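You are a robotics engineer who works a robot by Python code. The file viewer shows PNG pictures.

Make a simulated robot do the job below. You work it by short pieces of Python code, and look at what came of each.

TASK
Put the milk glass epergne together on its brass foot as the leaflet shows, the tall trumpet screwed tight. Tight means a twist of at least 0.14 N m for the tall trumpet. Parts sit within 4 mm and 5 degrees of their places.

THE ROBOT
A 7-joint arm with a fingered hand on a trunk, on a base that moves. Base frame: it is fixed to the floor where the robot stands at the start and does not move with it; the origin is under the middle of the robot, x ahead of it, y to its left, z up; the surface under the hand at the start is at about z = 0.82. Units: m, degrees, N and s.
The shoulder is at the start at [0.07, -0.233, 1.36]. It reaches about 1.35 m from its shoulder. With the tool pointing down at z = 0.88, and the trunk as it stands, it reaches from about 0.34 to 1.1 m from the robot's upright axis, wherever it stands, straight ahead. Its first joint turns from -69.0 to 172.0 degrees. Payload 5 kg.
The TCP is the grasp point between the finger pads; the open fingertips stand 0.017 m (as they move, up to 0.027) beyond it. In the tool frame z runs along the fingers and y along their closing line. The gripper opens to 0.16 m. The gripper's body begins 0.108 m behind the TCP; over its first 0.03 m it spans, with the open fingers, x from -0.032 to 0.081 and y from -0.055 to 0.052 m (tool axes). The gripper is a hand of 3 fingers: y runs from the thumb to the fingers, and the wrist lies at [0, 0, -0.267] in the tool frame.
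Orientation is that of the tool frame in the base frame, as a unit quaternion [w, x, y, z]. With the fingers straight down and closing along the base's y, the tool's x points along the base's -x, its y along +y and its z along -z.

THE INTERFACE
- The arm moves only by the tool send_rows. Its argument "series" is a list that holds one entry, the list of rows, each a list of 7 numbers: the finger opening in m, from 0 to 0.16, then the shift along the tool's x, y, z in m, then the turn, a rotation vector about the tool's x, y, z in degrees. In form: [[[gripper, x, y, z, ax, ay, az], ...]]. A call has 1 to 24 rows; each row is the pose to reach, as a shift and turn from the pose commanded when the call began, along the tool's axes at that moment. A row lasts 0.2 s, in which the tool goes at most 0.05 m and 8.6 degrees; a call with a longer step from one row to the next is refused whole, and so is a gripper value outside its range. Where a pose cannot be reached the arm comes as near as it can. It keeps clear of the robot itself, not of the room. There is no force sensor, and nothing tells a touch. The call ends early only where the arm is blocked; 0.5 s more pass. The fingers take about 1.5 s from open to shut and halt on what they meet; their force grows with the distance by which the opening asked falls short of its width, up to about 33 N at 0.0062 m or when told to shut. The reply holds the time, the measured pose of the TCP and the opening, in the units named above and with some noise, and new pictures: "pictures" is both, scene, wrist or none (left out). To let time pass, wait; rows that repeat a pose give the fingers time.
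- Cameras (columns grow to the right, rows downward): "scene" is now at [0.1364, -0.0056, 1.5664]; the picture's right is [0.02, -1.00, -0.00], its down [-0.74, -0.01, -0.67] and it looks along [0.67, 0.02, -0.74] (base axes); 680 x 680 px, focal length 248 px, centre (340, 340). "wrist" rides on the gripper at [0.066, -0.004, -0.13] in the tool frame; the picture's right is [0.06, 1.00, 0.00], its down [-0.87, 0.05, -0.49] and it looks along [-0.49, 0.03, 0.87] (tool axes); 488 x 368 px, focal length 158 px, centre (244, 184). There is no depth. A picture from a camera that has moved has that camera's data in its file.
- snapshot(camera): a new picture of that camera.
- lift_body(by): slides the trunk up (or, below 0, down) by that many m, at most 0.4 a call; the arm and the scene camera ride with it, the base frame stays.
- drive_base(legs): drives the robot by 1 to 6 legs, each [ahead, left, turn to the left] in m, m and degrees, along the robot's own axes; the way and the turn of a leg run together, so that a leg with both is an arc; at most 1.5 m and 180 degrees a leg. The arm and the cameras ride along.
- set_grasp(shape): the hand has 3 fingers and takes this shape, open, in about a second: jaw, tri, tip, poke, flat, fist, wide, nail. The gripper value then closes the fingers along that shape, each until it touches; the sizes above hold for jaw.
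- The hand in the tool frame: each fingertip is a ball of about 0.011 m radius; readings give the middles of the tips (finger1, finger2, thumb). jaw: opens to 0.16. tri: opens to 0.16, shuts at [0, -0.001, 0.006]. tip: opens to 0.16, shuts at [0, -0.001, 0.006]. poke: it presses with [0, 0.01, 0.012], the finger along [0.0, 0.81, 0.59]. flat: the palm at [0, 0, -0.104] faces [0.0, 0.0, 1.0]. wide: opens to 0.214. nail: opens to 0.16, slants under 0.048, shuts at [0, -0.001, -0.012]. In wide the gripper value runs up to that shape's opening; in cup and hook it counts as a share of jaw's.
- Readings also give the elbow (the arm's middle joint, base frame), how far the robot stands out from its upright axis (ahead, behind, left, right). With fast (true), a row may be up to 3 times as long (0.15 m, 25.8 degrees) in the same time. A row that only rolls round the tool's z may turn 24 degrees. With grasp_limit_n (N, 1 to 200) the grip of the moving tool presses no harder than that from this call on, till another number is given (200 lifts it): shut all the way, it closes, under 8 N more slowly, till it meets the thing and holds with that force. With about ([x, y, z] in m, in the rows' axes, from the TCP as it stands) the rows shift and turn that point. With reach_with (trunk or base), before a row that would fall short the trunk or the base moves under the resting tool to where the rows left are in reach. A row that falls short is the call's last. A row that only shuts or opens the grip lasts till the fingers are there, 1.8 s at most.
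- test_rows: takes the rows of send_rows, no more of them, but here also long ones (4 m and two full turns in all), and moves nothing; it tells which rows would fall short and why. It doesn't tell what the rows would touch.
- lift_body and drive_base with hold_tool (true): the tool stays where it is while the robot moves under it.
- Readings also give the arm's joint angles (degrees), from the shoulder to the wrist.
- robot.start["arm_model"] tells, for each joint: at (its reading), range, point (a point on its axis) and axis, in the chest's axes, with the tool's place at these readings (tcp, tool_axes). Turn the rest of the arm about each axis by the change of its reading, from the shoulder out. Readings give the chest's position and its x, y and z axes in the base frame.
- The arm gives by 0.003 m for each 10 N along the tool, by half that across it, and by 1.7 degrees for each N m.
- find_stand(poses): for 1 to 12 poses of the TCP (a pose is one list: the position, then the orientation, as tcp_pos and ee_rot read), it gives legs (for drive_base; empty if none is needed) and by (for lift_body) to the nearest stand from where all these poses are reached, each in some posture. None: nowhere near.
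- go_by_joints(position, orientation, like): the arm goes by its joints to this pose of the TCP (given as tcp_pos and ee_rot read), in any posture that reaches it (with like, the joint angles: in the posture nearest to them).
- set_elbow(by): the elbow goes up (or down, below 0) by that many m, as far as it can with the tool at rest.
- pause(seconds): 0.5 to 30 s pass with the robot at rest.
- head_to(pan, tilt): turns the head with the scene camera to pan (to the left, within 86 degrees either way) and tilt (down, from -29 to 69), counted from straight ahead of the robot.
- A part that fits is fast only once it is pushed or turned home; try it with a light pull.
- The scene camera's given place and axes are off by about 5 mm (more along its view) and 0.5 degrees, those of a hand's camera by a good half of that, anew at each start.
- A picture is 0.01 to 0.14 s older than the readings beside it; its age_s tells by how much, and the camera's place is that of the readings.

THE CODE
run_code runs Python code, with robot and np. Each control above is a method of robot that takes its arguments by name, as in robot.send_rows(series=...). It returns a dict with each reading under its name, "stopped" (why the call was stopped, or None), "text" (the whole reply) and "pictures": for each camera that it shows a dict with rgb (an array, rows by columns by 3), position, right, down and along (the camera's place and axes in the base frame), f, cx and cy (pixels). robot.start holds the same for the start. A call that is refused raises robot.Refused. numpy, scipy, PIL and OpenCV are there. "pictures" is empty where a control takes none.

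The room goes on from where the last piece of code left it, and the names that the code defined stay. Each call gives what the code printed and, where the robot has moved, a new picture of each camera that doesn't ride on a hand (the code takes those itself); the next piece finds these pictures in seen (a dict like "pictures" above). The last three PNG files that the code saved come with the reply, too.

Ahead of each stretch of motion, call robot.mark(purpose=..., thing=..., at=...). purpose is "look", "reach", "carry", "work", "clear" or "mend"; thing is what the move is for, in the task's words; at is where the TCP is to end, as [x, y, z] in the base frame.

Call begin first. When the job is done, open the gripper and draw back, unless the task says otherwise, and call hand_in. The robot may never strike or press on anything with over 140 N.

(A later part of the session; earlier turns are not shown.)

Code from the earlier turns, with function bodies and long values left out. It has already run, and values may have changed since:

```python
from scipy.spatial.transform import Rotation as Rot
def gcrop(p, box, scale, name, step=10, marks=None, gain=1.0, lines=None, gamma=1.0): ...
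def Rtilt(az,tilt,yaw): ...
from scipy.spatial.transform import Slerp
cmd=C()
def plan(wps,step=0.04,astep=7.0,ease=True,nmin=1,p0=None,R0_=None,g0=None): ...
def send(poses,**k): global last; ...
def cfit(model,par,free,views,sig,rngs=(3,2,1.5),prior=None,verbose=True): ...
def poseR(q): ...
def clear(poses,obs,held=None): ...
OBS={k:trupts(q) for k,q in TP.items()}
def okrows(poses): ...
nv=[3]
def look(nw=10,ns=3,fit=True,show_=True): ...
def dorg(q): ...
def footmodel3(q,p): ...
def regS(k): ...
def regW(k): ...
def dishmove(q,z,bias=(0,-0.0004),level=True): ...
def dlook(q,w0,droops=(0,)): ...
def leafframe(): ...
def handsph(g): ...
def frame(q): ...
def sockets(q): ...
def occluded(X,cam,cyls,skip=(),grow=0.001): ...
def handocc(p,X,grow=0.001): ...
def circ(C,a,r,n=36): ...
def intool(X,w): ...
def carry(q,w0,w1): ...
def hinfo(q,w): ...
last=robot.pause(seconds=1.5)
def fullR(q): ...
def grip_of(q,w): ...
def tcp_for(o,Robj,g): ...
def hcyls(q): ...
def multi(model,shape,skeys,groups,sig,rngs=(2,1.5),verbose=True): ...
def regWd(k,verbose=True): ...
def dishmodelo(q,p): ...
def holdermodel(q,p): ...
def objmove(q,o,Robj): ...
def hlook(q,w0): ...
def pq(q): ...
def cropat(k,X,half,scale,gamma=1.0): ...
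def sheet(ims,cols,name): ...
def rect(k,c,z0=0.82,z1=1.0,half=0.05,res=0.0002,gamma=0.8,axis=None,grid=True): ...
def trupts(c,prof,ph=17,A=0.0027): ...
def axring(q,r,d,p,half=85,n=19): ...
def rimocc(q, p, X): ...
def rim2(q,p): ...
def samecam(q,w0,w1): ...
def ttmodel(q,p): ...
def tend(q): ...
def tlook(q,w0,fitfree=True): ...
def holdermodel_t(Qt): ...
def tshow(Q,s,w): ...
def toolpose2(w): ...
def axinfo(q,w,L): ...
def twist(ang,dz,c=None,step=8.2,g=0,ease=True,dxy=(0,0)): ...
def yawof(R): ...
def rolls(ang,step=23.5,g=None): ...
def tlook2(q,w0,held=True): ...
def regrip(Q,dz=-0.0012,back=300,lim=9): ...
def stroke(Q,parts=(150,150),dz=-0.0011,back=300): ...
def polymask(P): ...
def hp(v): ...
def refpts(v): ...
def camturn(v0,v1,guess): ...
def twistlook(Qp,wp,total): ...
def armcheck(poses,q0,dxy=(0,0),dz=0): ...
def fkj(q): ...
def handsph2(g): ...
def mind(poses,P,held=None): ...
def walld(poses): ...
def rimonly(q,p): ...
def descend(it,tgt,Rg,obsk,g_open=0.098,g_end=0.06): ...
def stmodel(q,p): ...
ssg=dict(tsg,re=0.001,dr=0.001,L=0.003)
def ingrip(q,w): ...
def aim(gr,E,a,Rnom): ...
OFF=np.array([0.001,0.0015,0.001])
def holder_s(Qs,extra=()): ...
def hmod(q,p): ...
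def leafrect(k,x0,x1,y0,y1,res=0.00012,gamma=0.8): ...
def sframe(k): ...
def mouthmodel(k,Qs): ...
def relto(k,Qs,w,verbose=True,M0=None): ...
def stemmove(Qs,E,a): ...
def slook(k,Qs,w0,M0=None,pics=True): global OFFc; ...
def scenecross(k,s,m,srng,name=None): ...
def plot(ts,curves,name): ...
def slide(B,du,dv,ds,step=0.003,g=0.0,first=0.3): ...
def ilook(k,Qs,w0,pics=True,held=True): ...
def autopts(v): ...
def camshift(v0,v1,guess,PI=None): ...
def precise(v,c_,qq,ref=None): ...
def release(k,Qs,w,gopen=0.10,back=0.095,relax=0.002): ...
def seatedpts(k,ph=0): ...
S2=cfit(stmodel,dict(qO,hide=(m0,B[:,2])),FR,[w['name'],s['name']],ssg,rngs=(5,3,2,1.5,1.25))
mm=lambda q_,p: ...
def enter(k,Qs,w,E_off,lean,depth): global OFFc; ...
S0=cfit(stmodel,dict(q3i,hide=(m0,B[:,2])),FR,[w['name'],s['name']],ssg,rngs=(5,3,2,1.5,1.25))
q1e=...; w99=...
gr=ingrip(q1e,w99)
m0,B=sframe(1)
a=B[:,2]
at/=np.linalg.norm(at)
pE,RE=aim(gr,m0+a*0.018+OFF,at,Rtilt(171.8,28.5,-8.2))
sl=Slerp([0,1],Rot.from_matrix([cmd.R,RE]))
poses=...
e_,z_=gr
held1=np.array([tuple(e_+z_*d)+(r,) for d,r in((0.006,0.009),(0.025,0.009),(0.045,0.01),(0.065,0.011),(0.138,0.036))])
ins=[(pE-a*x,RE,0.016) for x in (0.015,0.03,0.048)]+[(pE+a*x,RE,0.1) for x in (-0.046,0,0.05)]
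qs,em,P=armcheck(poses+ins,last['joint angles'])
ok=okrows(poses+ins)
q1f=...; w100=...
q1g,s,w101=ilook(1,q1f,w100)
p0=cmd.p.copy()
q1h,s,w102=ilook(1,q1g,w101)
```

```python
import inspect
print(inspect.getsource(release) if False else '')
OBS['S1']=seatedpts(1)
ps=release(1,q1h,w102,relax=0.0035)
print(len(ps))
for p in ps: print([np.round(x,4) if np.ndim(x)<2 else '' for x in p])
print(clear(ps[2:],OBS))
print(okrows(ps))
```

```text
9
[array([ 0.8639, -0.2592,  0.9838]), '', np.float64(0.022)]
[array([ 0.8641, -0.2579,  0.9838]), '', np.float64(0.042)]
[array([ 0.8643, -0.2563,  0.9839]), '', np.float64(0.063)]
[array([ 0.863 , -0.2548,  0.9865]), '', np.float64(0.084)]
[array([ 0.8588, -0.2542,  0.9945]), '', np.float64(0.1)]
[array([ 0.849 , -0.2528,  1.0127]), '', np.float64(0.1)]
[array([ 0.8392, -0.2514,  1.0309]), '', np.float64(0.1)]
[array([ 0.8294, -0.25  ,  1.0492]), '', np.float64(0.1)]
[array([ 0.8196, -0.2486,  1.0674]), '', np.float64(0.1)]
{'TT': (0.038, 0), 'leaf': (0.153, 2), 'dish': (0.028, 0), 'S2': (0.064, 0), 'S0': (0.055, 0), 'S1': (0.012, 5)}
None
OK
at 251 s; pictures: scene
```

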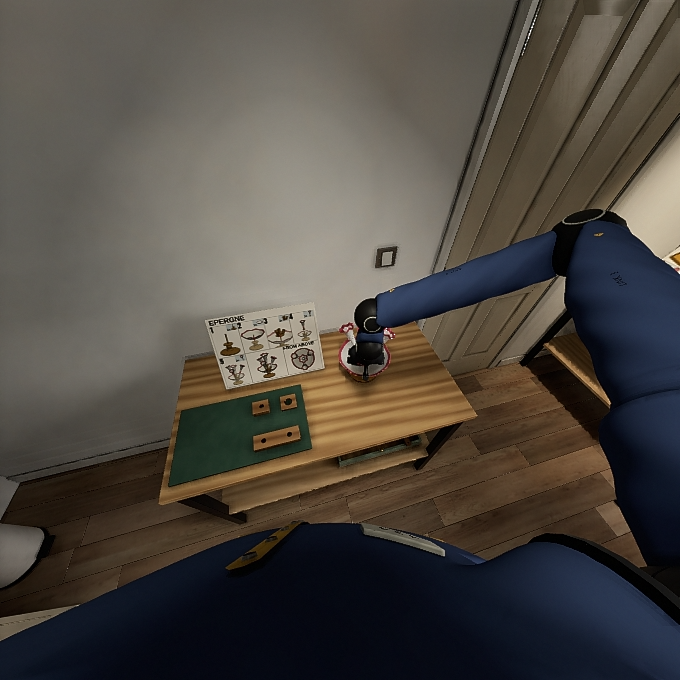

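```python
pl,Rl,gl=ps[-1]
ax1=(ps[-1][0]-ps[-2][0]); ax1/=np.linalg.norm(ax1)
ext=plan([(pl+ax1*0.04,Rl,0.1),(np.array([0.75,-0.27,1.14]),Rl,0.1),(np.array([0.68,-0.36,1.16]),Rl,0.1)],0.035,6,pl,Rl,gl)
print(len(ext))
allp=ps+ext
print(clear(ext,OBS))
print(okrows(allp))
ext2=plan([(pl+ax1*0.04,Rl,0.1),(np.array([0.75,-0.21,1.14]),Rl,0.1),(np.array([0.70,-0.10,1.15]),Rl,0.1)],0.035,6,pl,Rl,gl)
print(len(ext2),clear(ext2,OBS),okrows(ps+ext2))
print(np.round(Rl,3))
```

```text
Traceback (most recent call last):
  File "code173", line 3, in <module>
    ext=plan([(pl+ax1*0.04,Rl,0.1),(np.array([0.75,-0.27,1.14]),Rl,0.1),(np.array([0.68,-0.36,1.16]),Rl,0.1)],0.035,6,pl,Rl,gl)
  File "code11", line 19, in plan
    L=np.array(L);P=np.array(P)
                    ~~~~~~~~^^^
ValueError: setting an array element with a sequence. The requested array has an inhomogeneous shape after 1 dimensions. The detected shape was (4,) + inhomogeneous part.
at 251 s; pictures: none, as the robot has not moved
```

```python
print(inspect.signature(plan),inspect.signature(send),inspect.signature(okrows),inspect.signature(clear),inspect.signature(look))
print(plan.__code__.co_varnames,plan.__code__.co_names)
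import dis; dis.dis(plan)
```

```text
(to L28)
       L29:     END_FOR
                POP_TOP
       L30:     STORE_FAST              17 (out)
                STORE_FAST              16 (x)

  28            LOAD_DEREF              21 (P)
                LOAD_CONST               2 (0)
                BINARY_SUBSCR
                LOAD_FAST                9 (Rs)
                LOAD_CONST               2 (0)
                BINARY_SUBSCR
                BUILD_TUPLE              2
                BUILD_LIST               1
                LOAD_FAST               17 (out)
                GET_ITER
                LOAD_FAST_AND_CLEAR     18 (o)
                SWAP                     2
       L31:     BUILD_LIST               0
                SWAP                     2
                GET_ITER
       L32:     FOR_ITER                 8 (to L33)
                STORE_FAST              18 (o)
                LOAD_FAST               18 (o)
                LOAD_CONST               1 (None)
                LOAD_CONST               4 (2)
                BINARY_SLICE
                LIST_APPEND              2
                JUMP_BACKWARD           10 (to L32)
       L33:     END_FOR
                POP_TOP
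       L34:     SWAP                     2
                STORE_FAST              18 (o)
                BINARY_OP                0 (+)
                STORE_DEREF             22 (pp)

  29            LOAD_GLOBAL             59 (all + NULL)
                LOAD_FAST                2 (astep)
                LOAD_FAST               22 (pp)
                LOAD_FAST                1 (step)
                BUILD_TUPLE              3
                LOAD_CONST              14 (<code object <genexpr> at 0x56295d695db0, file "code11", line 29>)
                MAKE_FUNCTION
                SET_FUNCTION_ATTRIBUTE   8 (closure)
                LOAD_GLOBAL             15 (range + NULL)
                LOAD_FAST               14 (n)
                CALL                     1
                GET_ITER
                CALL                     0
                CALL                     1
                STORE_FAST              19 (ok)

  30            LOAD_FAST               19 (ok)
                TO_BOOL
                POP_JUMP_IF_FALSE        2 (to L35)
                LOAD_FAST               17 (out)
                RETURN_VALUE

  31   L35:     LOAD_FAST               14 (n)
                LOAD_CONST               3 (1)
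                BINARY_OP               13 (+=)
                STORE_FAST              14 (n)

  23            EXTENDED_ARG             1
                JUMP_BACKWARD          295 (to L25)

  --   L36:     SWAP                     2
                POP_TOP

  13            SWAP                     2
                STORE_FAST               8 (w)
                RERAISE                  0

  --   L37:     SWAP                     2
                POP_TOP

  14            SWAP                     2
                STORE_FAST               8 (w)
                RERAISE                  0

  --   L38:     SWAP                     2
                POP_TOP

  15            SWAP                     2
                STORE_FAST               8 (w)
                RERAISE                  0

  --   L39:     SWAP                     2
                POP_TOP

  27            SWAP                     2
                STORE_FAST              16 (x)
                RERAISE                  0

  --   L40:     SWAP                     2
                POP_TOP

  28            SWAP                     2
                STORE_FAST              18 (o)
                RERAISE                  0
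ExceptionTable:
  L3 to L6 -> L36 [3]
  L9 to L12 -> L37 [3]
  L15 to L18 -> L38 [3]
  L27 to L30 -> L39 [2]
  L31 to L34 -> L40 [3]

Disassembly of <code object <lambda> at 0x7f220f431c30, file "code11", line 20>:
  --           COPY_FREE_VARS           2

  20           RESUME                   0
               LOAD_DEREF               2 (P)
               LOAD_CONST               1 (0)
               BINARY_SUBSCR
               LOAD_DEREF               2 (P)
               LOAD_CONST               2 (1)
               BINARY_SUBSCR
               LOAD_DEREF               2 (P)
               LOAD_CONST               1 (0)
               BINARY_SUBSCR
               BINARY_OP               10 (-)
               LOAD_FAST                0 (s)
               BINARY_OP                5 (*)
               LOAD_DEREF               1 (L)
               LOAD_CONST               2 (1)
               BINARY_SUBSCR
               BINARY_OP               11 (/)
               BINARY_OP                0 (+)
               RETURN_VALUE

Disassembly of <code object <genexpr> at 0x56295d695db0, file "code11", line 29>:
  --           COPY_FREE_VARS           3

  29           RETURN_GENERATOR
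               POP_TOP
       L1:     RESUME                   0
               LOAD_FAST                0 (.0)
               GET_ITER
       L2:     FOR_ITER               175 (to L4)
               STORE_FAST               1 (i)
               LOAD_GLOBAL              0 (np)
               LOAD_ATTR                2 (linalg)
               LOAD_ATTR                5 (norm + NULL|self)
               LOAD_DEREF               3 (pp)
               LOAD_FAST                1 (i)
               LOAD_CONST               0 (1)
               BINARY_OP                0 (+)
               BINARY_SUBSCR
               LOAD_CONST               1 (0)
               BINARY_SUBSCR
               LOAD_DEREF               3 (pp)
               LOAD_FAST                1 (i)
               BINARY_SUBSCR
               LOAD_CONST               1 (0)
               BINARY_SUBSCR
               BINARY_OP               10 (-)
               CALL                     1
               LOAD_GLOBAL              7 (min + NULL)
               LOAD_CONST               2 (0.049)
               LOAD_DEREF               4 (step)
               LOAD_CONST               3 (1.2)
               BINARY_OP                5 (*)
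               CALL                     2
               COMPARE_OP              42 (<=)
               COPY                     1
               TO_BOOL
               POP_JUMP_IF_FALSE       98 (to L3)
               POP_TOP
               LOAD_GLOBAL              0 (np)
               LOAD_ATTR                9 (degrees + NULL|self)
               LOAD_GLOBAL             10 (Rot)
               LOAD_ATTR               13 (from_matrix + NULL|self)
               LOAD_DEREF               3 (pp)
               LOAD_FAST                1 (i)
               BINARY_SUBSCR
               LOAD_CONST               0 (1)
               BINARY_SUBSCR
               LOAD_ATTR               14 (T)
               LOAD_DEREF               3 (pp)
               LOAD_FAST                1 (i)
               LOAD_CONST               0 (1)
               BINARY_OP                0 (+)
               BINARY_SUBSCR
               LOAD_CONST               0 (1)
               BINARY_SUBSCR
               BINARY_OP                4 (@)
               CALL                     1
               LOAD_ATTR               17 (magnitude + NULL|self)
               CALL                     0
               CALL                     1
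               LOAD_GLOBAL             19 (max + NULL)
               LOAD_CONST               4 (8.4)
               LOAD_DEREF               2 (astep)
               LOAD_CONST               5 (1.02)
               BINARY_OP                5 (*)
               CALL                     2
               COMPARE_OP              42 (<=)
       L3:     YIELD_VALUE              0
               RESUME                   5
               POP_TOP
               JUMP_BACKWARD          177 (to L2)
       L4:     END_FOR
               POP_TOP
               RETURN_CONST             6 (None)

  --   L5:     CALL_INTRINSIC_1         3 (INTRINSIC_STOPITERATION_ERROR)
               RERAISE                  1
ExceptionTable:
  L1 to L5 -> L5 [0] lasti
at 251 s; pictures: none, as the robot has not moved
```

```python
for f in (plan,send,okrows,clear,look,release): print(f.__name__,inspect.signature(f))
print(type(ps[-1]),np.shape(pl),np.shape(Rl),gl)
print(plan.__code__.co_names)
```

```text
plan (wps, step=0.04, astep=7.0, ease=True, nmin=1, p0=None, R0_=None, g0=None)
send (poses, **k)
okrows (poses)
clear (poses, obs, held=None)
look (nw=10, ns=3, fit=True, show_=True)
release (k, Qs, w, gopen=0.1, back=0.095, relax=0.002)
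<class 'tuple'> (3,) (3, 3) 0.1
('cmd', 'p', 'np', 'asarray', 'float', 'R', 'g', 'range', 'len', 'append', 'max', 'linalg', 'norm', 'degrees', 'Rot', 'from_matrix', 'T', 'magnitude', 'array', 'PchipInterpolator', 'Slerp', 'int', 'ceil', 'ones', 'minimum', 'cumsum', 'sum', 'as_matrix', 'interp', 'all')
at 251 s; pictures: none, as the robot has not moved
```

```python
ext=plan([(pl+ax1*0.04,Rl,0.1),(np.array([0.75,-0.27,1.14]),Rl,0.1),(np.array([0.68,-0.36,1.16]),Rl,0.1)],step=0.035,astep=6,p0=pl,R0_=Rl,g0=gl)
print(len(ext),clear(ext,OBS),okrows(ps+ext))
ext2=plan([(pl+ax1*0.04,Rl,0.1),(np.array([0.75,-0.21,1.14]),Rl,0.1),(np.array([0.70,-0.10,1.15]),Rl,0.1)],step=0.035,astep=6,p0=pl,R0_=Rl,g0=gl)
print(len(ext2),clear(ext2,OBS),okrows(ps+ext2))
print(np.round(Rl,3))
for p in ext: print(np.round(p[0],3))
# where would the hand stand in the scene picture
sc=seen['scene']
def pj(P):
    d=np.array(P)-np.array(sc['position']); z=d@np.array(sc['along'])
    return np.round([sc['cx']+sc['f']*(d@np.array(sc['right']))/z, sc['cy']+sc['f']*(d@np.array(sc['down']))/z])
for e in (ext,ext2):
    p=e[-1][0]; print(pj(p),pj(p-0.13*Rl[:,2]),pj(p-0.267*Rl[:,2]))
print('epergne',pj([0.93,-0.267,0.82]),pj([0.93,-0.267,1.1]))
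```

```text
{'TT': (0.067, 0), 'leaf': (0.222, 0), 'dish': (0.127, 0), 'S2': (0.12, 0), 'S0': (0.112, 0), 'S1': (0.04, 0)}
8 None (row 15: joint 4 at its end (1 is at the shoulder)
{'TT': (0.066, 0), 'leaf': (0.222, 0), 'dish': (0.126, 0), 'S2': (0.119, 0), 'S0': (0.111, 0), 'S1': (0.039, 0)}
9 None OK
[[-0.863  0.127  0.488]
 [ 0.124  0.992 -0.037]
 [-0.489  0.028 -0.872]]
[ 0.811 -0.246  1.087]
[ 0.792 -0.247  1.112]
[ 0.766 -0.26   1.132]
[ 0.742 -0.276  1.143]
[ 0.72  -0.298  1.152]
[ 0.7   -0.325  1.157]
[ 0.686 -0.348  1.16 ]
[ 0.68 -0.36  1.16]
[408. 377.] [420. 373.] [441. 365.]
[315. 371.] [307. 366.] [294. 357.]
epergne [363. 372.] [368. 328.]
at 251 s; pictures: scene
```

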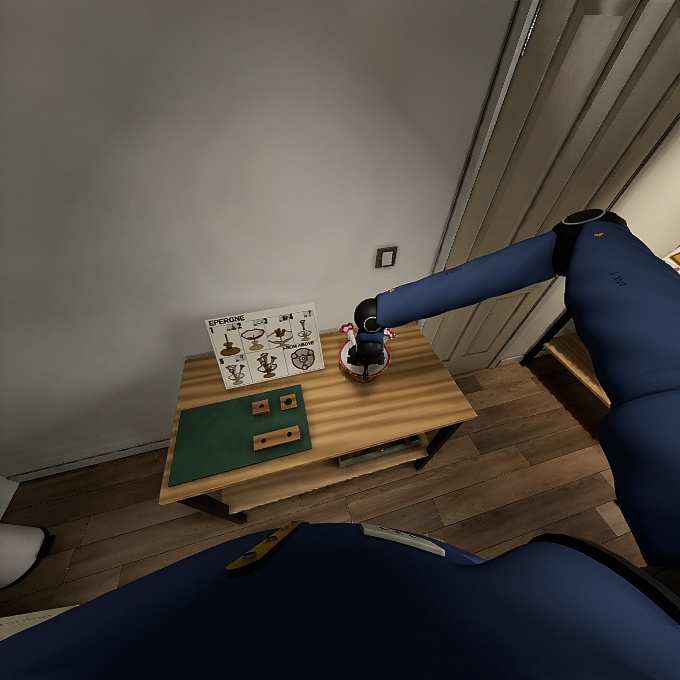

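```python
for end in ([0.76,-0.42,1.15],[0.75,-0.40,1.14],[0.77,-0.44,1.16]):
    ext=plan([(pl+ax1*0.035,Rl,0.1),(np.array([0.775,-0.29,1.135]),Rl,0.1),(np.array(end),Rl,0.1)],step=0.035,astep=6,p0=pl,R0_=Rl,g0=gl)
    c=clear(ext,OBS); r=okrows(ps+ext)
    print(end,len(ext),r,pj(end))
```

```text
{'TT': (0.067, 0), 'leaf': (0.222, 0), 'dish': (0.125, 0), 'S2': (0.119, 0), 'S0': (0.111, 0), 'S1': (0.039, 0)}
[0.76, -0.42, 1.15] 9 OK [423. 357.]
{'TT': (0.067, 0), 'leaf': (0.222, 0), 'dish': (0.126, 0), 'S2': (0.12, 0), 'S0': (0.112, 0), 'S1': (0.04, 0)}
[0.75, -0.4, 1.14] 8 OK [416. 361.]
{'TT': (0.067, 0), 'leaf': (0.223, 0), 'dish': (0.127, 0), 'S2': (0.12, 0), 'S0': (0.112, 0), 'S1': (0.04, 0)}
[0.77, -0.44, 1.16] 9 OK [430. 352.]
at 251 s; pictures: scene
```

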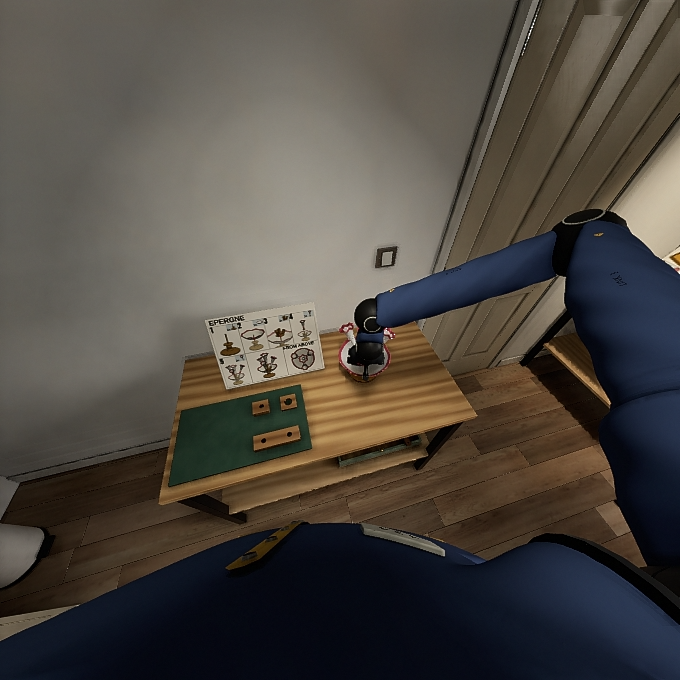

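```python
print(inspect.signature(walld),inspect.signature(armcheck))
print({k:last[k] for k in last if k in('elbow','elbow_pos','joints','tcp_pos')}, [k for k in last])
ext=plan([(pl+ax1*0.035,Rl,0.1),(np.array([0.775,-0.29,1.135]),Rl,0.1),(np.array([0.75,-0.40,1.14]),Rl,0.1)],step=0.035,astep=6,p0=pl,R0_=Rl,g0=gl)
try: print(armcheck(ps+ext))
except Exception as e: print('err',e)
```

```text
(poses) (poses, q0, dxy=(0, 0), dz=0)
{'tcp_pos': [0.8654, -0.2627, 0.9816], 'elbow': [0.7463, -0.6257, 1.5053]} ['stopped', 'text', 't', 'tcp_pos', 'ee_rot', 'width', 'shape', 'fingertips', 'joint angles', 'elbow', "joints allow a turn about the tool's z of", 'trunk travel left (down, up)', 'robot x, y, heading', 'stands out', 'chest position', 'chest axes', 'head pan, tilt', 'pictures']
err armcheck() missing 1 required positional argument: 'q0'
at 251 s; pictures: none, as the robot has not moved
```

```python
try: print(armcheck(ps+ext,np.array(last['joint angles'])))
except Exception as e: print('err',e)
try: print(walld(ps+ext))
except Exception as e: print('err',e)
# door position from the scene picture: floor points at its foot
def floorpt(u,v,z=0):
    d=np.array(sc['along'])+np.array(sc['right'])*(u-sc['cx'])/sc['f']+np.array(sc['down'])*(v-sc['cy'])/sc['f']
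    o=np.array(sc['position']); return np.round(o+d*(z-o[2])/d[2],2)
print(floorpt(470,371),floorpt(522,362),floorpt(60,478))
```

```text
(array([[  88.5014,   26.1964, -119.2623,  115.759 ,  -63.8816,  -43.0805,   95.0454],
       [  88.2982,   26.1611, -118.9562,  115.6769,  -64.1553,  -43.1274,   95.0707],
       [  88.1302,   26.0563, -118.6928,  115.5744,  -64.417 ,  -43.1468,   95.1521],
       [  88.2248,   25.9415, -118.4754,  115.8209,  -64.9448,  -43.0707,   95.6656],
       [  88.8535,   25.8448, -118.36  ,  116.7854,  -65.968 ,  -42.7941,   97.0086],
       [  90.5985,   25.4342, -118.4454,  119.0036,  -67.9657,  -41.9368,  100.192 ],
       [  92.6695,   24.8131, -118.8777,  121.2066,  -69.5045,  -40.8304,  103.4086],
       [  95.0113,   24.0161, -119.5558,  123.3862,  -70.5958,  -39.5216,  106.5833],
       [  97.5559,   23.0826, -120.3663,  125.5326,  -71.2871,  -38.0563,  109.6612],
       [ 100.1871,   21.9968, -121.1707,  127.4984,  -71.6154,  -36.4523,  112.5301],
       [ 103.6532,   21.3896, -122.0222,  130.6913,  -71.9792,  -34.5678,  115.9047],
       [ 106.8489,   23.5633, -123.405 ,  134.4959,  -71.4059,  -33.8742,  116.6683],
       [ 108.3875,   26.3777, -125.0851,  137.0299,  -70.3947,  -34.666 ,  115.5986],
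       [ 109.2428,   29.8945, -126.5843,  139.0219,  -69.4422,  -35.8933,  113.3534],
       [ 109.7581,   34.5791, -127.7434,  140.6194,  -68.5069,  -37.1584,  109.5517],
       [ 109.9133,   38.9813, -128.267 ,  141.4369,  -67.7534,  -37.9785,  105.4286],
       [ 109.796 ,   41.3807, -128.2109,  141.677 ,  -67.5102,  -38.2825,  103.0832]]), np.float64(3.629727224324971e-05), array([[[ 0.2256, -0.3235,  1.5354],
        [ 0.2261, -0.4114,  1.5355],
        [ 0.3776, -0.485 ,  1.5316],
        [ 0.745 , -0.627 ,  1.5037],
        [ 0.7563, -0.2491,  1.3079],
        [ 0.7338, -0.2492,  1.2164],
        [ 0.7606, -0.2513,  1.1684]],

       [[ 0.2256, -0.3235,  1.5354],
        [ 0.2261, -0.4114,  1.5355],
        [ 0.3776, -0.4849,  1.5311],
        [ 0.7451, -0.6266,  1.5021],
        [ 0.7565, -0.2478,  1.3079],
        [ 0.7339, -0.248 ,  1.2164],
        [ 0.7608, -0.2501,  1.1684]],

       [[ 0.2256, -0.3235,  1.5354],
        [ 0.2261, -0.4114,  1.5355],
        [ 0.3777, -0.4846,  1.5306],
        [ 0.7454, -0.6256,  1.5007],
        [ 0.7567, -0.2461,  1.3079],
        [ 0.7342, -0.2463,  1.2164],
        [ 0.761 , -0.2484,  1.1685]],

       [[ 0.2256, -0.3235,  1.5354],
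        [ 0.2261, -0.4114,  1.5355],
        [ 0.3779, -0.4843,  1.5309],
        [ 0.7459, -0.6245,  1.5016],
        [ 0.7554, -0.244 ,  1.3106],
        [ 0.7329, -0.2449,  1.2191],
        [ 0.7597, -0.247 ,  1.1711]],

       [[ 0.2256, -0.3235,  1.5354],
        [ 0.2261, -0.4114,  1.5355],
        [ 0.3781, -0.484 ,  1.5325],
        [ 0.7467, -0.6236,  1.5074],
        [ 0.7508, -0.2419,  1.3186],
        [ 0.7287, -0.2442,  1.227 ],
        [ 0.7555, -0.2464,  1.179 ]],

       [[ 0.2256, -0.3235,  1.5354],
        [ 0.2261, -0.4114,  1.5355],
        [ 0.3786, -0.4829,  1.5372],
        [ 0.7488, -0.6198,  1.5232],
        [ 0.7396, -0.237 ,  1.337 ],
        [ 0.7189, -0.2428,  1.2452],
        [ 0.7457, -0.245 ,  1.1973]],

       [[ 0.2256, -0.3235,  1.5354],
        [ 0.2261, -0.4114,  1.5355],
        [ 0.3792, -0.4813,  1.5427],
        [ 0.7511, -0.6142,  1.5419],
        [ 0.7278, -0.2321,  1.3554],
        [ 0.7091, -0.2414,  1.2635],
        [ 0.7359, -0.2435,  1.2155]],

       [[ 0.2256, -0.3235,  1.5354],
        [ 0.2261, -0.4114,  1.5355],
        [ 0.3798, -0.4791,  1.549 ],
        [ 0.7531, -0.6071,  1.5631],
        [ 0.7156, -0.2276,  1.3737],
        [ 0.6993, -0.24  ,  1.2817],
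        [ 0.7261, -0.2421,  1.2337]],

       [[ 0.2256, -0.3235,  1.5354],
        [ 0.2261, -0.4114,  1.5355],
        [ 0.3801, -0.4766,  1.5559],
        [ 0.7544, -0.5987,  1.5864],
        [ 0.703 , -0.2233,  1.392 ],
        [ 0.6895, -0.2386,  1.3   ],
        [ 0.7163, -0.2407,  1.252 ]],

       [[ 0.2256, -0.3235,  1.5354],
        [ 0.2261, -0.4114,  1.5355],
        [ 0.3802, -0.4736,  1.5632],
        [ 0.7549, -0.5888,  1.6107],
        [ 0.6908, -0.2189,  1.4098],
        [ 0.6804, -0.2365,  1.3178],
        [ 0.7072, -0.2386,  1.2699]],

       [[ 0.2256, -0.3235,  1.5354],
        [ 0.2261, -0.4114,  1.5355],
        [ 0.3789, -0.472 ,  1.5726],
        [ 0.7513, -0.5834,  1.6424],
        [ 0.6722, -0.2205,  1.4341],
        [ 0.6655, -0.2405,  1.3423],
        [ 0.6924, -0.2426,  1.2943]],

       [[ 0.2256, -0.3235,  1.5354],
        [ 0.2261, -0.4114,  1.5355],
        [ 0.3743, -0.4779,  1.5803],
        [ 0.7379, -0.604 ,  1.6686],
        [ 0.6562, -0.2451,  1.4547],
        [ 0.6509, -0.2654,  1.3628],
        [ 0.6777, -0.2676,  1.3149]],

       [[ 0.2256, -0.3235,  1.5354],
        [ 0.2261, -0.4114,  1.5355],
        [ 0.3697, -0.4854,  1.5832],
        [ 0.7246, -0.6303,  1.6782],
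        [ 0.6472, -0.2725,  1.4607],
        [ 0.6404, -0.2923,  1.3688],
        [ 0.6672, -0.2944,  1.3208]],

       [[ 0.2256, -0.3235,  1.5354],
        [ 0.2261, -0.4114,  1.5355],
        [ 0.3645, -0.4946,  1.5837],
        [ 0.7088, -0.6622,  1.68  ],
        [ 0.641 , -0.3022,  1.4628],
        [ 0.6317, -0.3204,  1.3708],
        [ 0.6585, -0.3225,  1.3229]],

       [[ 0.2256, -0.3235,  1.5354],
        [ 0.2261, -0.4114,  1.5355],
        [ 0.3572, -0.5062,  1.5825],
        [ 0.6866, -0.7028,  1.6762],
        [ 0.6367, -0.3368,  1.4644],
        [ 0.6246, -0.3518,  1.3721],
        [ 0.6515, -0.3539,  1.3241]],

       [[ 0.2256, -0.3235,  1.5354],
        [ 0.2261, -0.4114,  1.5355],
        [ 0.3498, -0.5166,  1.5802],
        [ 0.6639, -0.7391,  1.669 ],
        [ 0.635 , -0.3664,  1.4651],
        [ 0.621 , -0.3774,  1.3725],
        [ 0.6478, -0.3795,  1.3245]],

       [[ 0.2256, -0.3235,  1.5354],
        [ 0.2261, -0.4114,  1.5355],
        [ 0.3456, -0.5221,  1.5785],
        [ 0.6508, -0.7579,  1.6634],
        [ 0.6346, -0.3813,  1.4652],
        [ 0.6199, -0.39  ,  1.3726],
        [ 0.6467, -0.3921,  1.3246]]]))
0.2902486390718454
[ 1.53 -1.25  0.  ] [ 1.63 -1.73  0.  ] [0.64 1.6  0.  ]
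at 251 s; pictures: none, as the robot has not moved
```

```python
robot.mark(purpose='clear',thing='side trumpet',at=[0.75,-0.40,1.14])
r=send(ps+ext)
print(r['stopped'] if isinstance(r,dict) else r, last['tcp_pos'], last['width'], last['t'])
look(show_=False)
from PIL import Image
S=np.mean([robot.snapshot(camera='scene')['pictures']['scene']['rgb'].astype(float) for i in range(6)],0)
Image.fromarray(S.astype(np.uint8)).crop((320,305,410,395)).resize((900,900),Image.LANCZOS).save('/tmp/fin_s.png')
Wp=[robot.snapshot(camera='wrist')['pictures']['wrist'] for i in range(6)]
Wm=np.mean([w['rgb'].astype(float) for w in Wp],0)
Image.fromarray(Wm.astype(np.uint8)).resize((976,736),Image.LANCZOS).save('/tmp/fin_w.png')
```

```text
t 255.0 stopped None tcp [ 0.7489 -0.4038  1.1395] err mm [-1.1 -3.8 -0.5] rot err [-0.08 -0.01  0.46] w 0.0994 q [107.9, 41.7, -125.5, 142.2, -70.5, -38.6, 104.1] trunk [-0.927, 0.013]
None [0.7489, -0.4038, 1.1395] 0.0994 255.0
views 103
at 255 s; pictures: scene, fin_s.png, fin_w.png
```

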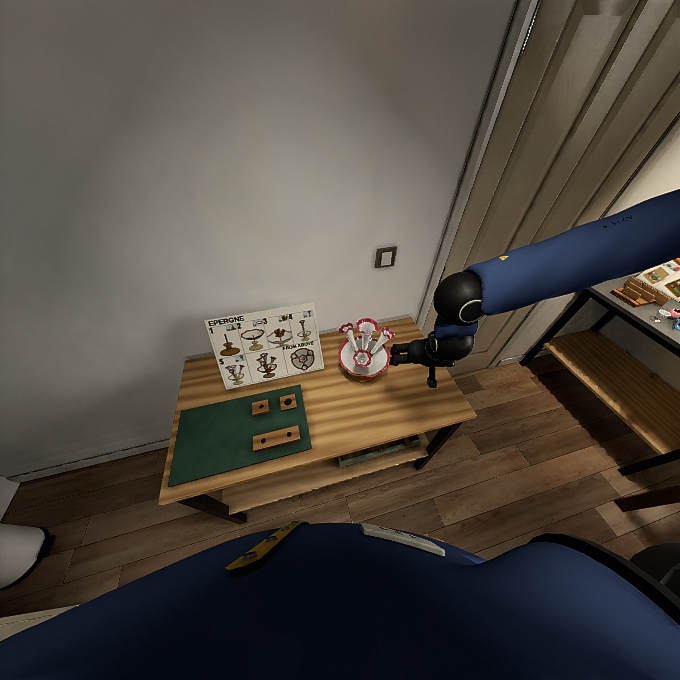

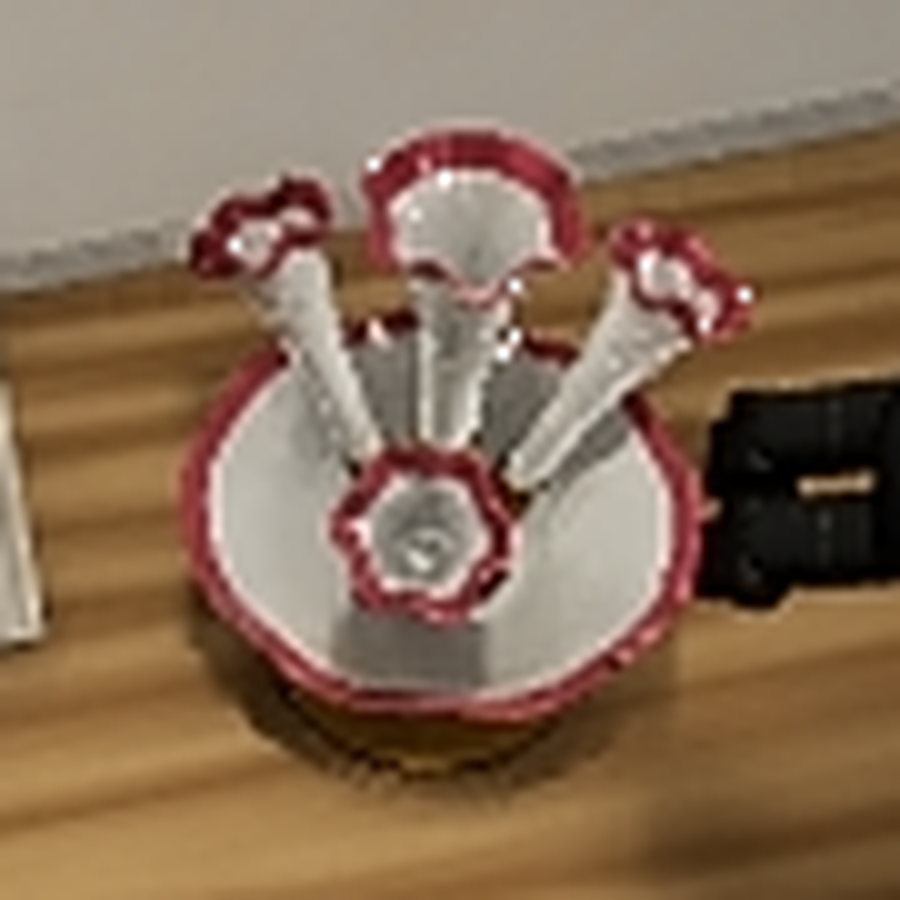

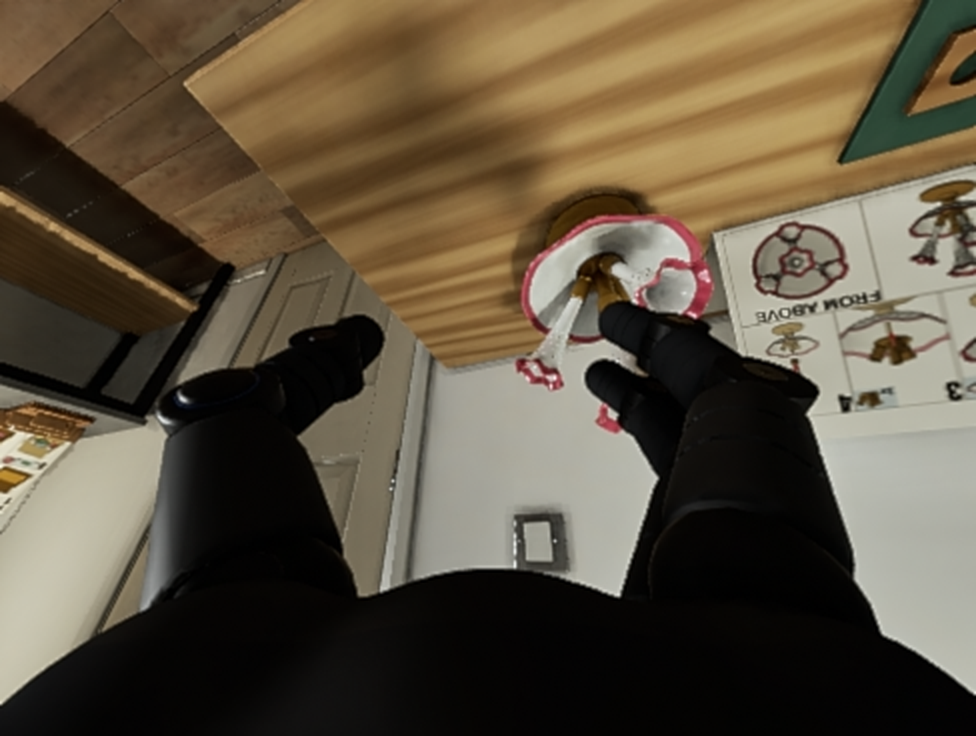

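```python
from PIL import ImageDraw
sp_=robot.snapshot(camera='scene')['pictures']['scene']
def pjc(c,P):
    d=np.asarray(P)-np.array(c['position']); z=d@np.array(c['along'])
    return np.stack([c['cx']+c['f']*(d@np.array(c['right']))/z, c['cy']+c['f']*(d@np.array(c['down']))/z],-1)
def ov(img,c,box,s,name):
    im=Image.fromarray(img.astype(np.uint8)).crop(box).resize(((box[2]-box[0])*s,(box[3]-box[1])*s),Image.LANCZOS)
    im2=im.copy(); dr=ImageDraw.Draw(im2)
    for k,col in (('S0','cyan'),('S1','lime'),('S2','yellow'),('TT','blue')):
        P=np.asarray(OBS[k]); 
        uv=(pjc(c,P)-np.array(box[:2]))*s
        for u,v in uv[::max(1,len(uv)//250)]: dr.ellipse([u-1,v-1,u+1,v+1],fill=col)
    o=Image.new('RGB',(im.width*2,im.height)); o.paste(im,(0,0)); o.paste(im2,(im.width,0)); o.save(name)
ov(S,sp_,(325,310,405,390),9,'/tmp/ov_s.png')
ov(Wm,Wp[-1],(250,85,370,225),6,'/tmp/ov_w.png')
print({k:np.shape(v) for k,v in OBS.items()})
```

```text
{'TT': (1692, 3), 'leaf': (352, 3), 'dish': (1280, 3), 'S2': (1764, 3), 'S0': (1764, 3), 'S1': (1764, 3)}
at 255 s; pictures: ov_s.png, ov_w.png
```

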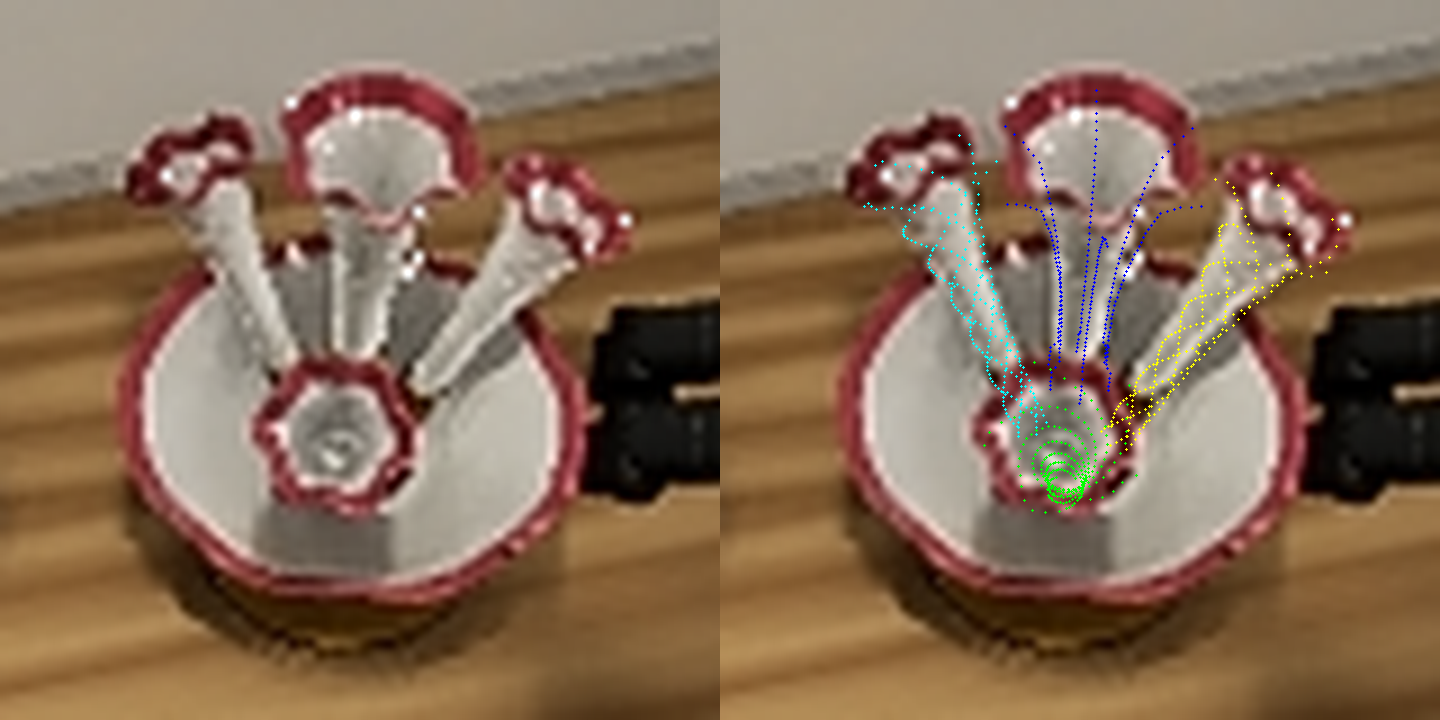

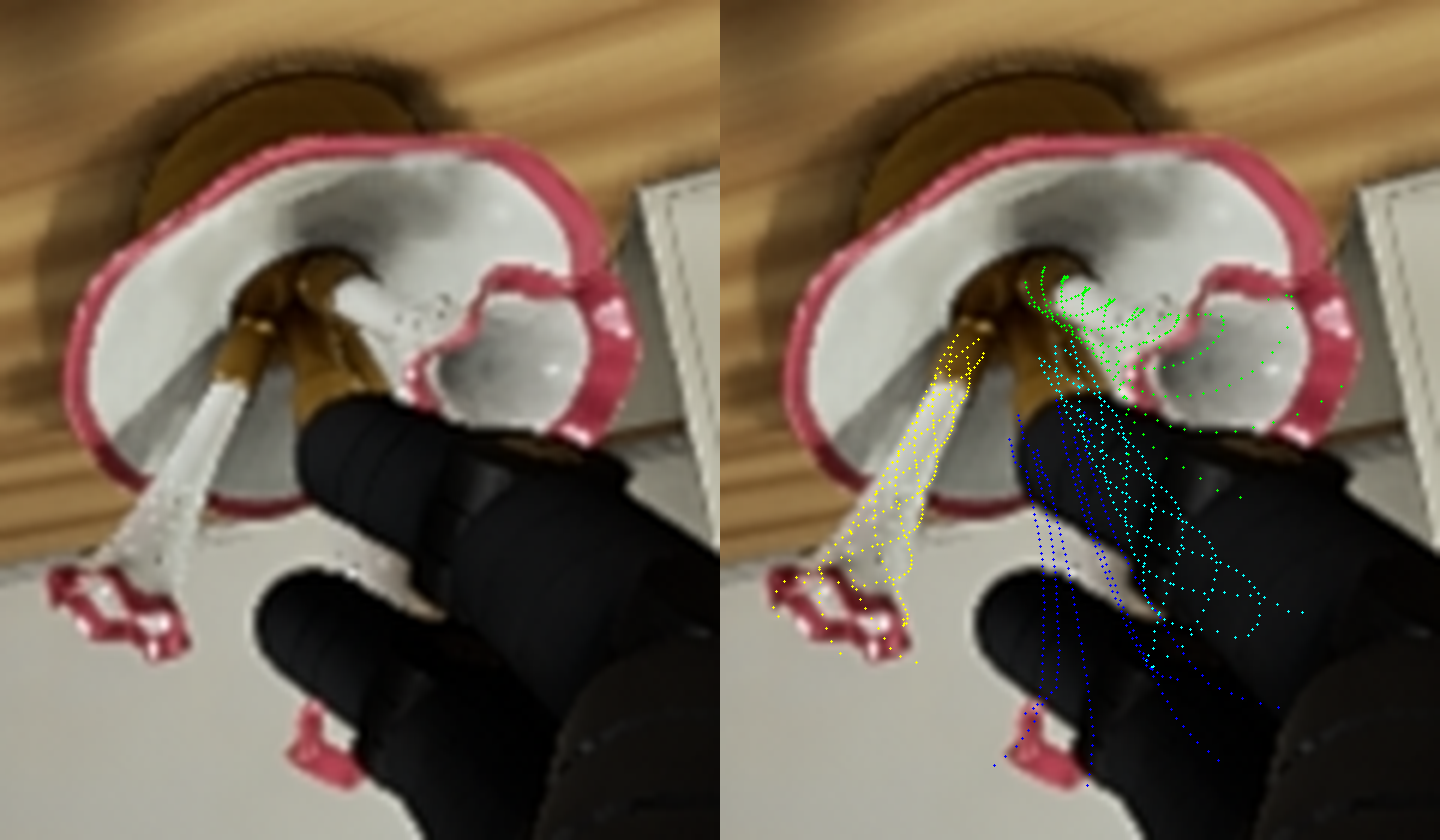

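```python
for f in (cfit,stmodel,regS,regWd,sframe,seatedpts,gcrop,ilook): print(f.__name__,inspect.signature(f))
print('S2',S2); print('S0',S0); print('q1h',q1h); print('ssg',ssg); print(nv)
print(sframe(1)); print(w102 if np.ndim(w102)==0 and not isinstance(w102,dict) else type(w102))
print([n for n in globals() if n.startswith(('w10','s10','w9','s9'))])
```

```text
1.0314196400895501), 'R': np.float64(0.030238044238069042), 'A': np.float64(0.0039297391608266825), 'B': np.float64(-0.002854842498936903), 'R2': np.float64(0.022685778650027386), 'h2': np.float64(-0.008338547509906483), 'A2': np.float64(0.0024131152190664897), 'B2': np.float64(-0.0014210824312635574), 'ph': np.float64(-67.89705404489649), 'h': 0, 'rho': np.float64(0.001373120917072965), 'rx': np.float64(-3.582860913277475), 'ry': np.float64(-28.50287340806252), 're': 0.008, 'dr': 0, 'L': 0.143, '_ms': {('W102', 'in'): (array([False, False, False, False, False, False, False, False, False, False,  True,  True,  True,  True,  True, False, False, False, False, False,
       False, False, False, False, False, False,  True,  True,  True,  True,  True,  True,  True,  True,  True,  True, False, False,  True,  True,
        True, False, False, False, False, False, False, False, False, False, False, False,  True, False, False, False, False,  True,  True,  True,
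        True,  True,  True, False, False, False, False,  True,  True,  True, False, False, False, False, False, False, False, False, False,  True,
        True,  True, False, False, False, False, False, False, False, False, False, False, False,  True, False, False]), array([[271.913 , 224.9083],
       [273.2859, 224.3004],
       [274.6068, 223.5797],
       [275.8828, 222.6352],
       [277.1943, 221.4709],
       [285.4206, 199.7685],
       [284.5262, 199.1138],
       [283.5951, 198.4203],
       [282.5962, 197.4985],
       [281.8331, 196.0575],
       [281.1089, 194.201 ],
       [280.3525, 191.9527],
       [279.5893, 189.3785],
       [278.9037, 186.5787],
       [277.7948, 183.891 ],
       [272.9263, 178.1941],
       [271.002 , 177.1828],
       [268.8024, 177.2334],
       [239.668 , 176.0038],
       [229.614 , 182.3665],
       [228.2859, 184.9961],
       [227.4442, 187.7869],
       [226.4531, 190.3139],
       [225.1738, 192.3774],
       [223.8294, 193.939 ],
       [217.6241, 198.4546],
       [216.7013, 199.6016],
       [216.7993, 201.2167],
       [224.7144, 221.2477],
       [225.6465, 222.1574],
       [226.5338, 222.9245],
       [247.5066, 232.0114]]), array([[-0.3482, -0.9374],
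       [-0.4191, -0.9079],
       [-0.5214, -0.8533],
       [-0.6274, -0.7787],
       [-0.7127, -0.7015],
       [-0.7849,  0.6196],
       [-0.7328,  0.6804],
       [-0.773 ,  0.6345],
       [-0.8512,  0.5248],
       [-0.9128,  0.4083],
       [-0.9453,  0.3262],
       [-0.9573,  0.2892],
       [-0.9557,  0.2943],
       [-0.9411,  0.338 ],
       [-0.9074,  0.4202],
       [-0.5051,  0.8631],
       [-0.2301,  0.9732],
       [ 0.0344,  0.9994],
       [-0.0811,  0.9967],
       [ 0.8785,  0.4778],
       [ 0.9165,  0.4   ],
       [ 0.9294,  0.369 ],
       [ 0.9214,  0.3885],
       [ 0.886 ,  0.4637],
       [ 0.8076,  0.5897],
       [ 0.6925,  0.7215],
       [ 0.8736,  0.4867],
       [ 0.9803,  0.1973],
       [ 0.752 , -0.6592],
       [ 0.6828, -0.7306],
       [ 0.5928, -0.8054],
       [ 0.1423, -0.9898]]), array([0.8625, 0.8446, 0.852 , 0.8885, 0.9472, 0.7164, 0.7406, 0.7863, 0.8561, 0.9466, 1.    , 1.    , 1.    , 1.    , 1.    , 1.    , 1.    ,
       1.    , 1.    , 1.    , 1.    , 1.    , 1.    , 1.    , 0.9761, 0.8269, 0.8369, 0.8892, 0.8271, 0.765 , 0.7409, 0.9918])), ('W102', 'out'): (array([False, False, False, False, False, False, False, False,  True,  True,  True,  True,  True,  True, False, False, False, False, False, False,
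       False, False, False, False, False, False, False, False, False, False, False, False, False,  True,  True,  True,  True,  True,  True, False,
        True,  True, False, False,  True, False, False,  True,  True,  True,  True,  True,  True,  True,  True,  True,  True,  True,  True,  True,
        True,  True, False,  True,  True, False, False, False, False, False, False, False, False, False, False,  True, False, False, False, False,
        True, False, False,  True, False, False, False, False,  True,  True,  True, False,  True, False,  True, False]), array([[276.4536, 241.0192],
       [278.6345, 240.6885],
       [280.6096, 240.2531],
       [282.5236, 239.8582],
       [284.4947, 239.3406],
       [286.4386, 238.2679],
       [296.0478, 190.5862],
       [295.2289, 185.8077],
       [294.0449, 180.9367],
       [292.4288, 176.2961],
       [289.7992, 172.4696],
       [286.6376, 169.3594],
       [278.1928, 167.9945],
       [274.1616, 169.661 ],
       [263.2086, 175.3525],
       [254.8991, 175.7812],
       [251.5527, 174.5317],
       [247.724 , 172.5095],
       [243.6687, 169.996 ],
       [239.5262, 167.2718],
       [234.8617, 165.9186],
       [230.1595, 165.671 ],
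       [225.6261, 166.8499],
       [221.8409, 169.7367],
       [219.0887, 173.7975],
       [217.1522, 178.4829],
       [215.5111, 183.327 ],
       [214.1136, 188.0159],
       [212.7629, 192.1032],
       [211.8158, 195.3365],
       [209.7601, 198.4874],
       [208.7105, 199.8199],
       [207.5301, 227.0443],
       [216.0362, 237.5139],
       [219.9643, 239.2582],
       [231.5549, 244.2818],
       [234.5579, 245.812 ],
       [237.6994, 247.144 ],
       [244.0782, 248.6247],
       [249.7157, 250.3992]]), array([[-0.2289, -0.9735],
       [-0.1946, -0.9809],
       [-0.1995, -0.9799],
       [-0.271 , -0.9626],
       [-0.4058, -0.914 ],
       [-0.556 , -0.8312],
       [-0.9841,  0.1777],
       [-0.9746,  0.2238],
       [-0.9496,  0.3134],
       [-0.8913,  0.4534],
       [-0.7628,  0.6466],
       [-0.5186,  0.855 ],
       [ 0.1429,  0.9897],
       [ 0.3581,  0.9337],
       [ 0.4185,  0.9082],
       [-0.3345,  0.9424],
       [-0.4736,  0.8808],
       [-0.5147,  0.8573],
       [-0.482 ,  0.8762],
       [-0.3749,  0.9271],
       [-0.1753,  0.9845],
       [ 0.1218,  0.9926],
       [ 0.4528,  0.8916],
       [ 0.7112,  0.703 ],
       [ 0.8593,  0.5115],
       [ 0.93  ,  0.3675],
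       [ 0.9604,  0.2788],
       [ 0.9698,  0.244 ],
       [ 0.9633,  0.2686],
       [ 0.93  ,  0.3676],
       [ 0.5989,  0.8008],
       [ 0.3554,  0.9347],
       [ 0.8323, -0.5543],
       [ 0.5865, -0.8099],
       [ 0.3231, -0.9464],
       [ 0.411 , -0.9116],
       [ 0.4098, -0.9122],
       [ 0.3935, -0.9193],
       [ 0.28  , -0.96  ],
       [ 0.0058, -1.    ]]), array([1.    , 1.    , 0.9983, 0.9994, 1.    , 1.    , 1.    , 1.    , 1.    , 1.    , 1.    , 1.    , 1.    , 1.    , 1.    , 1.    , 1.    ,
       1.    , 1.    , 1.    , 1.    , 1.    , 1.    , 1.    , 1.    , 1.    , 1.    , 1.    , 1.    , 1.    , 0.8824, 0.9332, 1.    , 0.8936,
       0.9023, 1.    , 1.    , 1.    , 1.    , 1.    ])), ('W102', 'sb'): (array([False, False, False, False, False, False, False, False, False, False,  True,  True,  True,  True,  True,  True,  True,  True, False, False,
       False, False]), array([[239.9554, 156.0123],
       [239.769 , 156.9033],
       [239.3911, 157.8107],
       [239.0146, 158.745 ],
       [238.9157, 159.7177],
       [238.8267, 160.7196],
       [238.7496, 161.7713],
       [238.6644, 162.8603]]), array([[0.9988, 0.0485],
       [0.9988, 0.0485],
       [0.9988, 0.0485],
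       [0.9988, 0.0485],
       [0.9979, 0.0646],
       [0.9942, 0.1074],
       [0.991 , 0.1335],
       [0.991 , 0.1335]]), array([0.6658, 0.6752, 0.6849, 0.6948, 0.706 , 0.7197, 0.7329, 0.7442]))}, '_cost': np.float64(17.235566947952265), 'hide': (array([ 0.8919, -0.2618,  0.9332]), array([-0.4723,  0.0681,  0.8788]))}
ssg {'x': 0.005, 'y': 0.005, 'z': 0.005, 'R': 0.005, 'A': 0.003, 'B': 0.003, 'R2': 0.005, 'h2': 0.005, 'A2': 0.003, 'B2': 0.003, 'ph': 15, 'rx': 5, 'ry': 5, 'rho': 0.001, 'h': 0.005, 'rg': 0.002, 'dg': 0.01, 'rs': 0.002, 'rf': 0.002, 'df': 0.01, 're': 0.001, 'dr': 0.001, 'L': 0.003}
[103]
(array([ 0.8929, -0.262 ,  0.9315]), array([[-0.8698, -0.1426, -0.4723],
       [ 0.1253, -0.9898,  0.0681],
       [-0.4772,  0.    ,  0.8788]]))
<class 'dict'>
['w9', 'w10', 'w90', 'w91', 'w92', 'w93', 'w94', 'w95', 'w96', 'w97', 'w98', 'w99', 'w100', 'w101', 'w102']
at 255 s; pictures: none, as the robot has not moved
```

```python
cl=lambda q:{k:(round(float(v),4) if np.ndim(v)==0 else '..') for k,v in q.items() if not k.startswith('_') and k!='hide'}
print('S2',cl(S2)); print('S0',cl(S0)); print('q1h',cl(q1h)); print(list(w102.keys()))
```

```text
S2 {'x': 0.9622, 'y': -0.3548, 'z': 1.0274, 'R': 0.0302, 'A': 0.0039, 'B': -0.0029, 'R2': 0.0227, 'h2': -0.0083, 'A2': 0.0024, 'B2': -0.0014, 'ph': 44.5042, 'h': 0.0, 'rho': 0.0014, 'rx': 29.4135, 'ry': 12.31, 're': 0.008, 'dr': 0.0, 'L': 0.143}
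S0 {'x': 0.9871, 'y': -0.1929, 'z': 1.0269, 'R': 0.0302, 'A': 0.0039, 'B': -0.0029, 'R2': 0.0227, 'h2': -0.0083, 'A2': 0.0024, 'B2': -0.0014, 'ph': 33.4212, 'h': 0.0, 'rho': 0.0014, 'rx': -23.6445, 'ry': 17.9149, 're': 0.008, 'dr': 0.0, 'L': 0.143}
q1h {'x': 0.8371, 'y': -0.2544, 'z': 1.0314, 'R': 0.0302, 'A': 0.0039, 'B': -0.0029, 'R2': 0.0227, 'h2': -0.0083, 'A2': 0.0024, 'B2': -0.0014, 'ph': -67.8971, 'h': 0.0, 'rho': 0.0014, 'rx': -3.5829, 'ry': -28.5029, 're': 0.008, 'dr': 0.0, 'L': 0.143}
['position', 'right', 'down', 'along', 'f', 'cx', 'cy', 'age_s', 'rgb', 'f32', 'kind', 'name', 'p0', 'M0', 'dv', 'r', 'f0', 'ch_gray', 'ch_G', 'ch_B']
at 255 s; pictures: none, as the robot has not moved
```

```python
k=nv[0]
try:
    w103=regWd(k)
except Exception as e: print('W',e); w103=None
try:
    s103=regS(k)
except Exception as e: print('S',e); s103=None
views=[v for v in (w103,s103) if isinstance(v,dict)]
print(len(views))
q={a:b for a,b in q1h.items() if not a.startswith('_')}
q['x']-=0.002; q['z']-=0.002
try:
    Q=cfit(stmodel,q,['x','y','z','ph','rx','ry'],views,ssg)
    print(cl(Q))
    m0,B=sframe(1); c=np.array([Q['x'],Q['y'],Q['z']]); print('rim in socket frame mm',np.round(B.T@(c-m0)*1000,1))
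except Exception as e: print('fit',e)
for nm,kk,Qq in (('S2',2,S2),('S0',0,S0),('held',1,q1h)):
    m0,B=sframe(kk); c=np.array([Qq['x'],Qq['y'],Qq['z']]); print(nm,np.round(B.T@(c-m0)*1000,1))
```

```text
regW 103 [ 0.6 -1.2 -0.4] dish ph 41.9 n 178 31.2
1
fit unhashable type: 'dict'
S2 [  3.7  -2.2 111.2]
S0 [  4.4   0.9 111. ]
held [  1.7   0.5 114.7]
at 255 s; pictures: none, as the robot has not moved
```

```python
import traceback
print(type(w103),type(s103), s103 if not isinstance(s103,dict) else list(s103)[:5])
try:
    Q=cfit(stmodel,q,['x','y','z','ph','rx','ry'],views,ssg)
except Exception: print(traceback.format_exc()[-900:])
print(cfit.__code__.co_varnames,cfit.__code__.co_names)
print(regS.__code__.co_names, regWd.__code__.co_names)
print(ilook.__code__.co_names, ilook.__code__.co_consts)
```

```text
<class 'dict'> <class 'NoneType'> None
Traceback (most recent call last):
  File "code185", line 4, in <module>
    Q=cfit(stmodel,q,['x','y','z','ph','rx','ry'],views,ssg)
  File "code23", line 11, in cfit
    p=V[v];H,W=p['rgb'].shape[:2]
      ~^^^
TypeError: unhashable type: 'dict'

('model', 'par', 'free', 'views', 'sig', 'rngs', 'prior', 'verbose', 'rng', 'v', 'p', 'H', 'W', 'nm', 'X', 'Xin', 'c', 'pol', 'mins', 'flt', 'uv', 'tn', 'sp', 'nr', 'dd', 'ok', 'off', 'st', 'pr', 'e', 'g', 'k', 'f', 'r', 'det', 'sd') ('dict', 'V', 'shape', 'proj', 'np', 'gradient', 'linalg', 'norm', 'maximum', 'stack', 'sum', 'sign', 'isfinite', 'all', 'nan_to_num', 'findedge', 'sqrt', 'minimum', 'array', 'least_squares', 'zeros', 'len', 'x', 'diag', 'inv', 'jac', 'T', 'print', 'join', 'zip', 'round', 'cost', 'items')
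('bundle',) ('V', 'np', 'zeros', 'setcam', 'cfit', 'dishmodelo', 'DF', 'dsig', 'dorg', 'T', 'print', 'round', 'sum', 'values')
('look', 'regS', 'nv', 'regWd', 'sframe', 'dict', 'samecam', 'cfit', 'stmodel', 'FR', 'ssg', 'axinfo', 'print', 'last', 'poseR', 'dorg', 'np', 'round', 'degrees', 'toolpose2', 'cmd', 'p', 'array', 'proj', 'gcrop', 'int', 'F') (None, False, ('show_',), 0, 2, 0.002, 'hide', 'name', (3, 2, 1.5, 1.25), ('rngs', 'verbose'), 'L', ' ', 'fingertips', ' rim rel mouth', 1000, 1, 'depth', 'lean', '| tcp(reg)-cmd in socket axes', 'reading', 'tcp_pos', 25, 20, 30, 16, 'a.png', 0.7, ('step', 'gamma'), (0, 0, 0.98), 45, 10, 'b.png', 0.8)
at 255 s; pictures: none, as the robot has not moved
```

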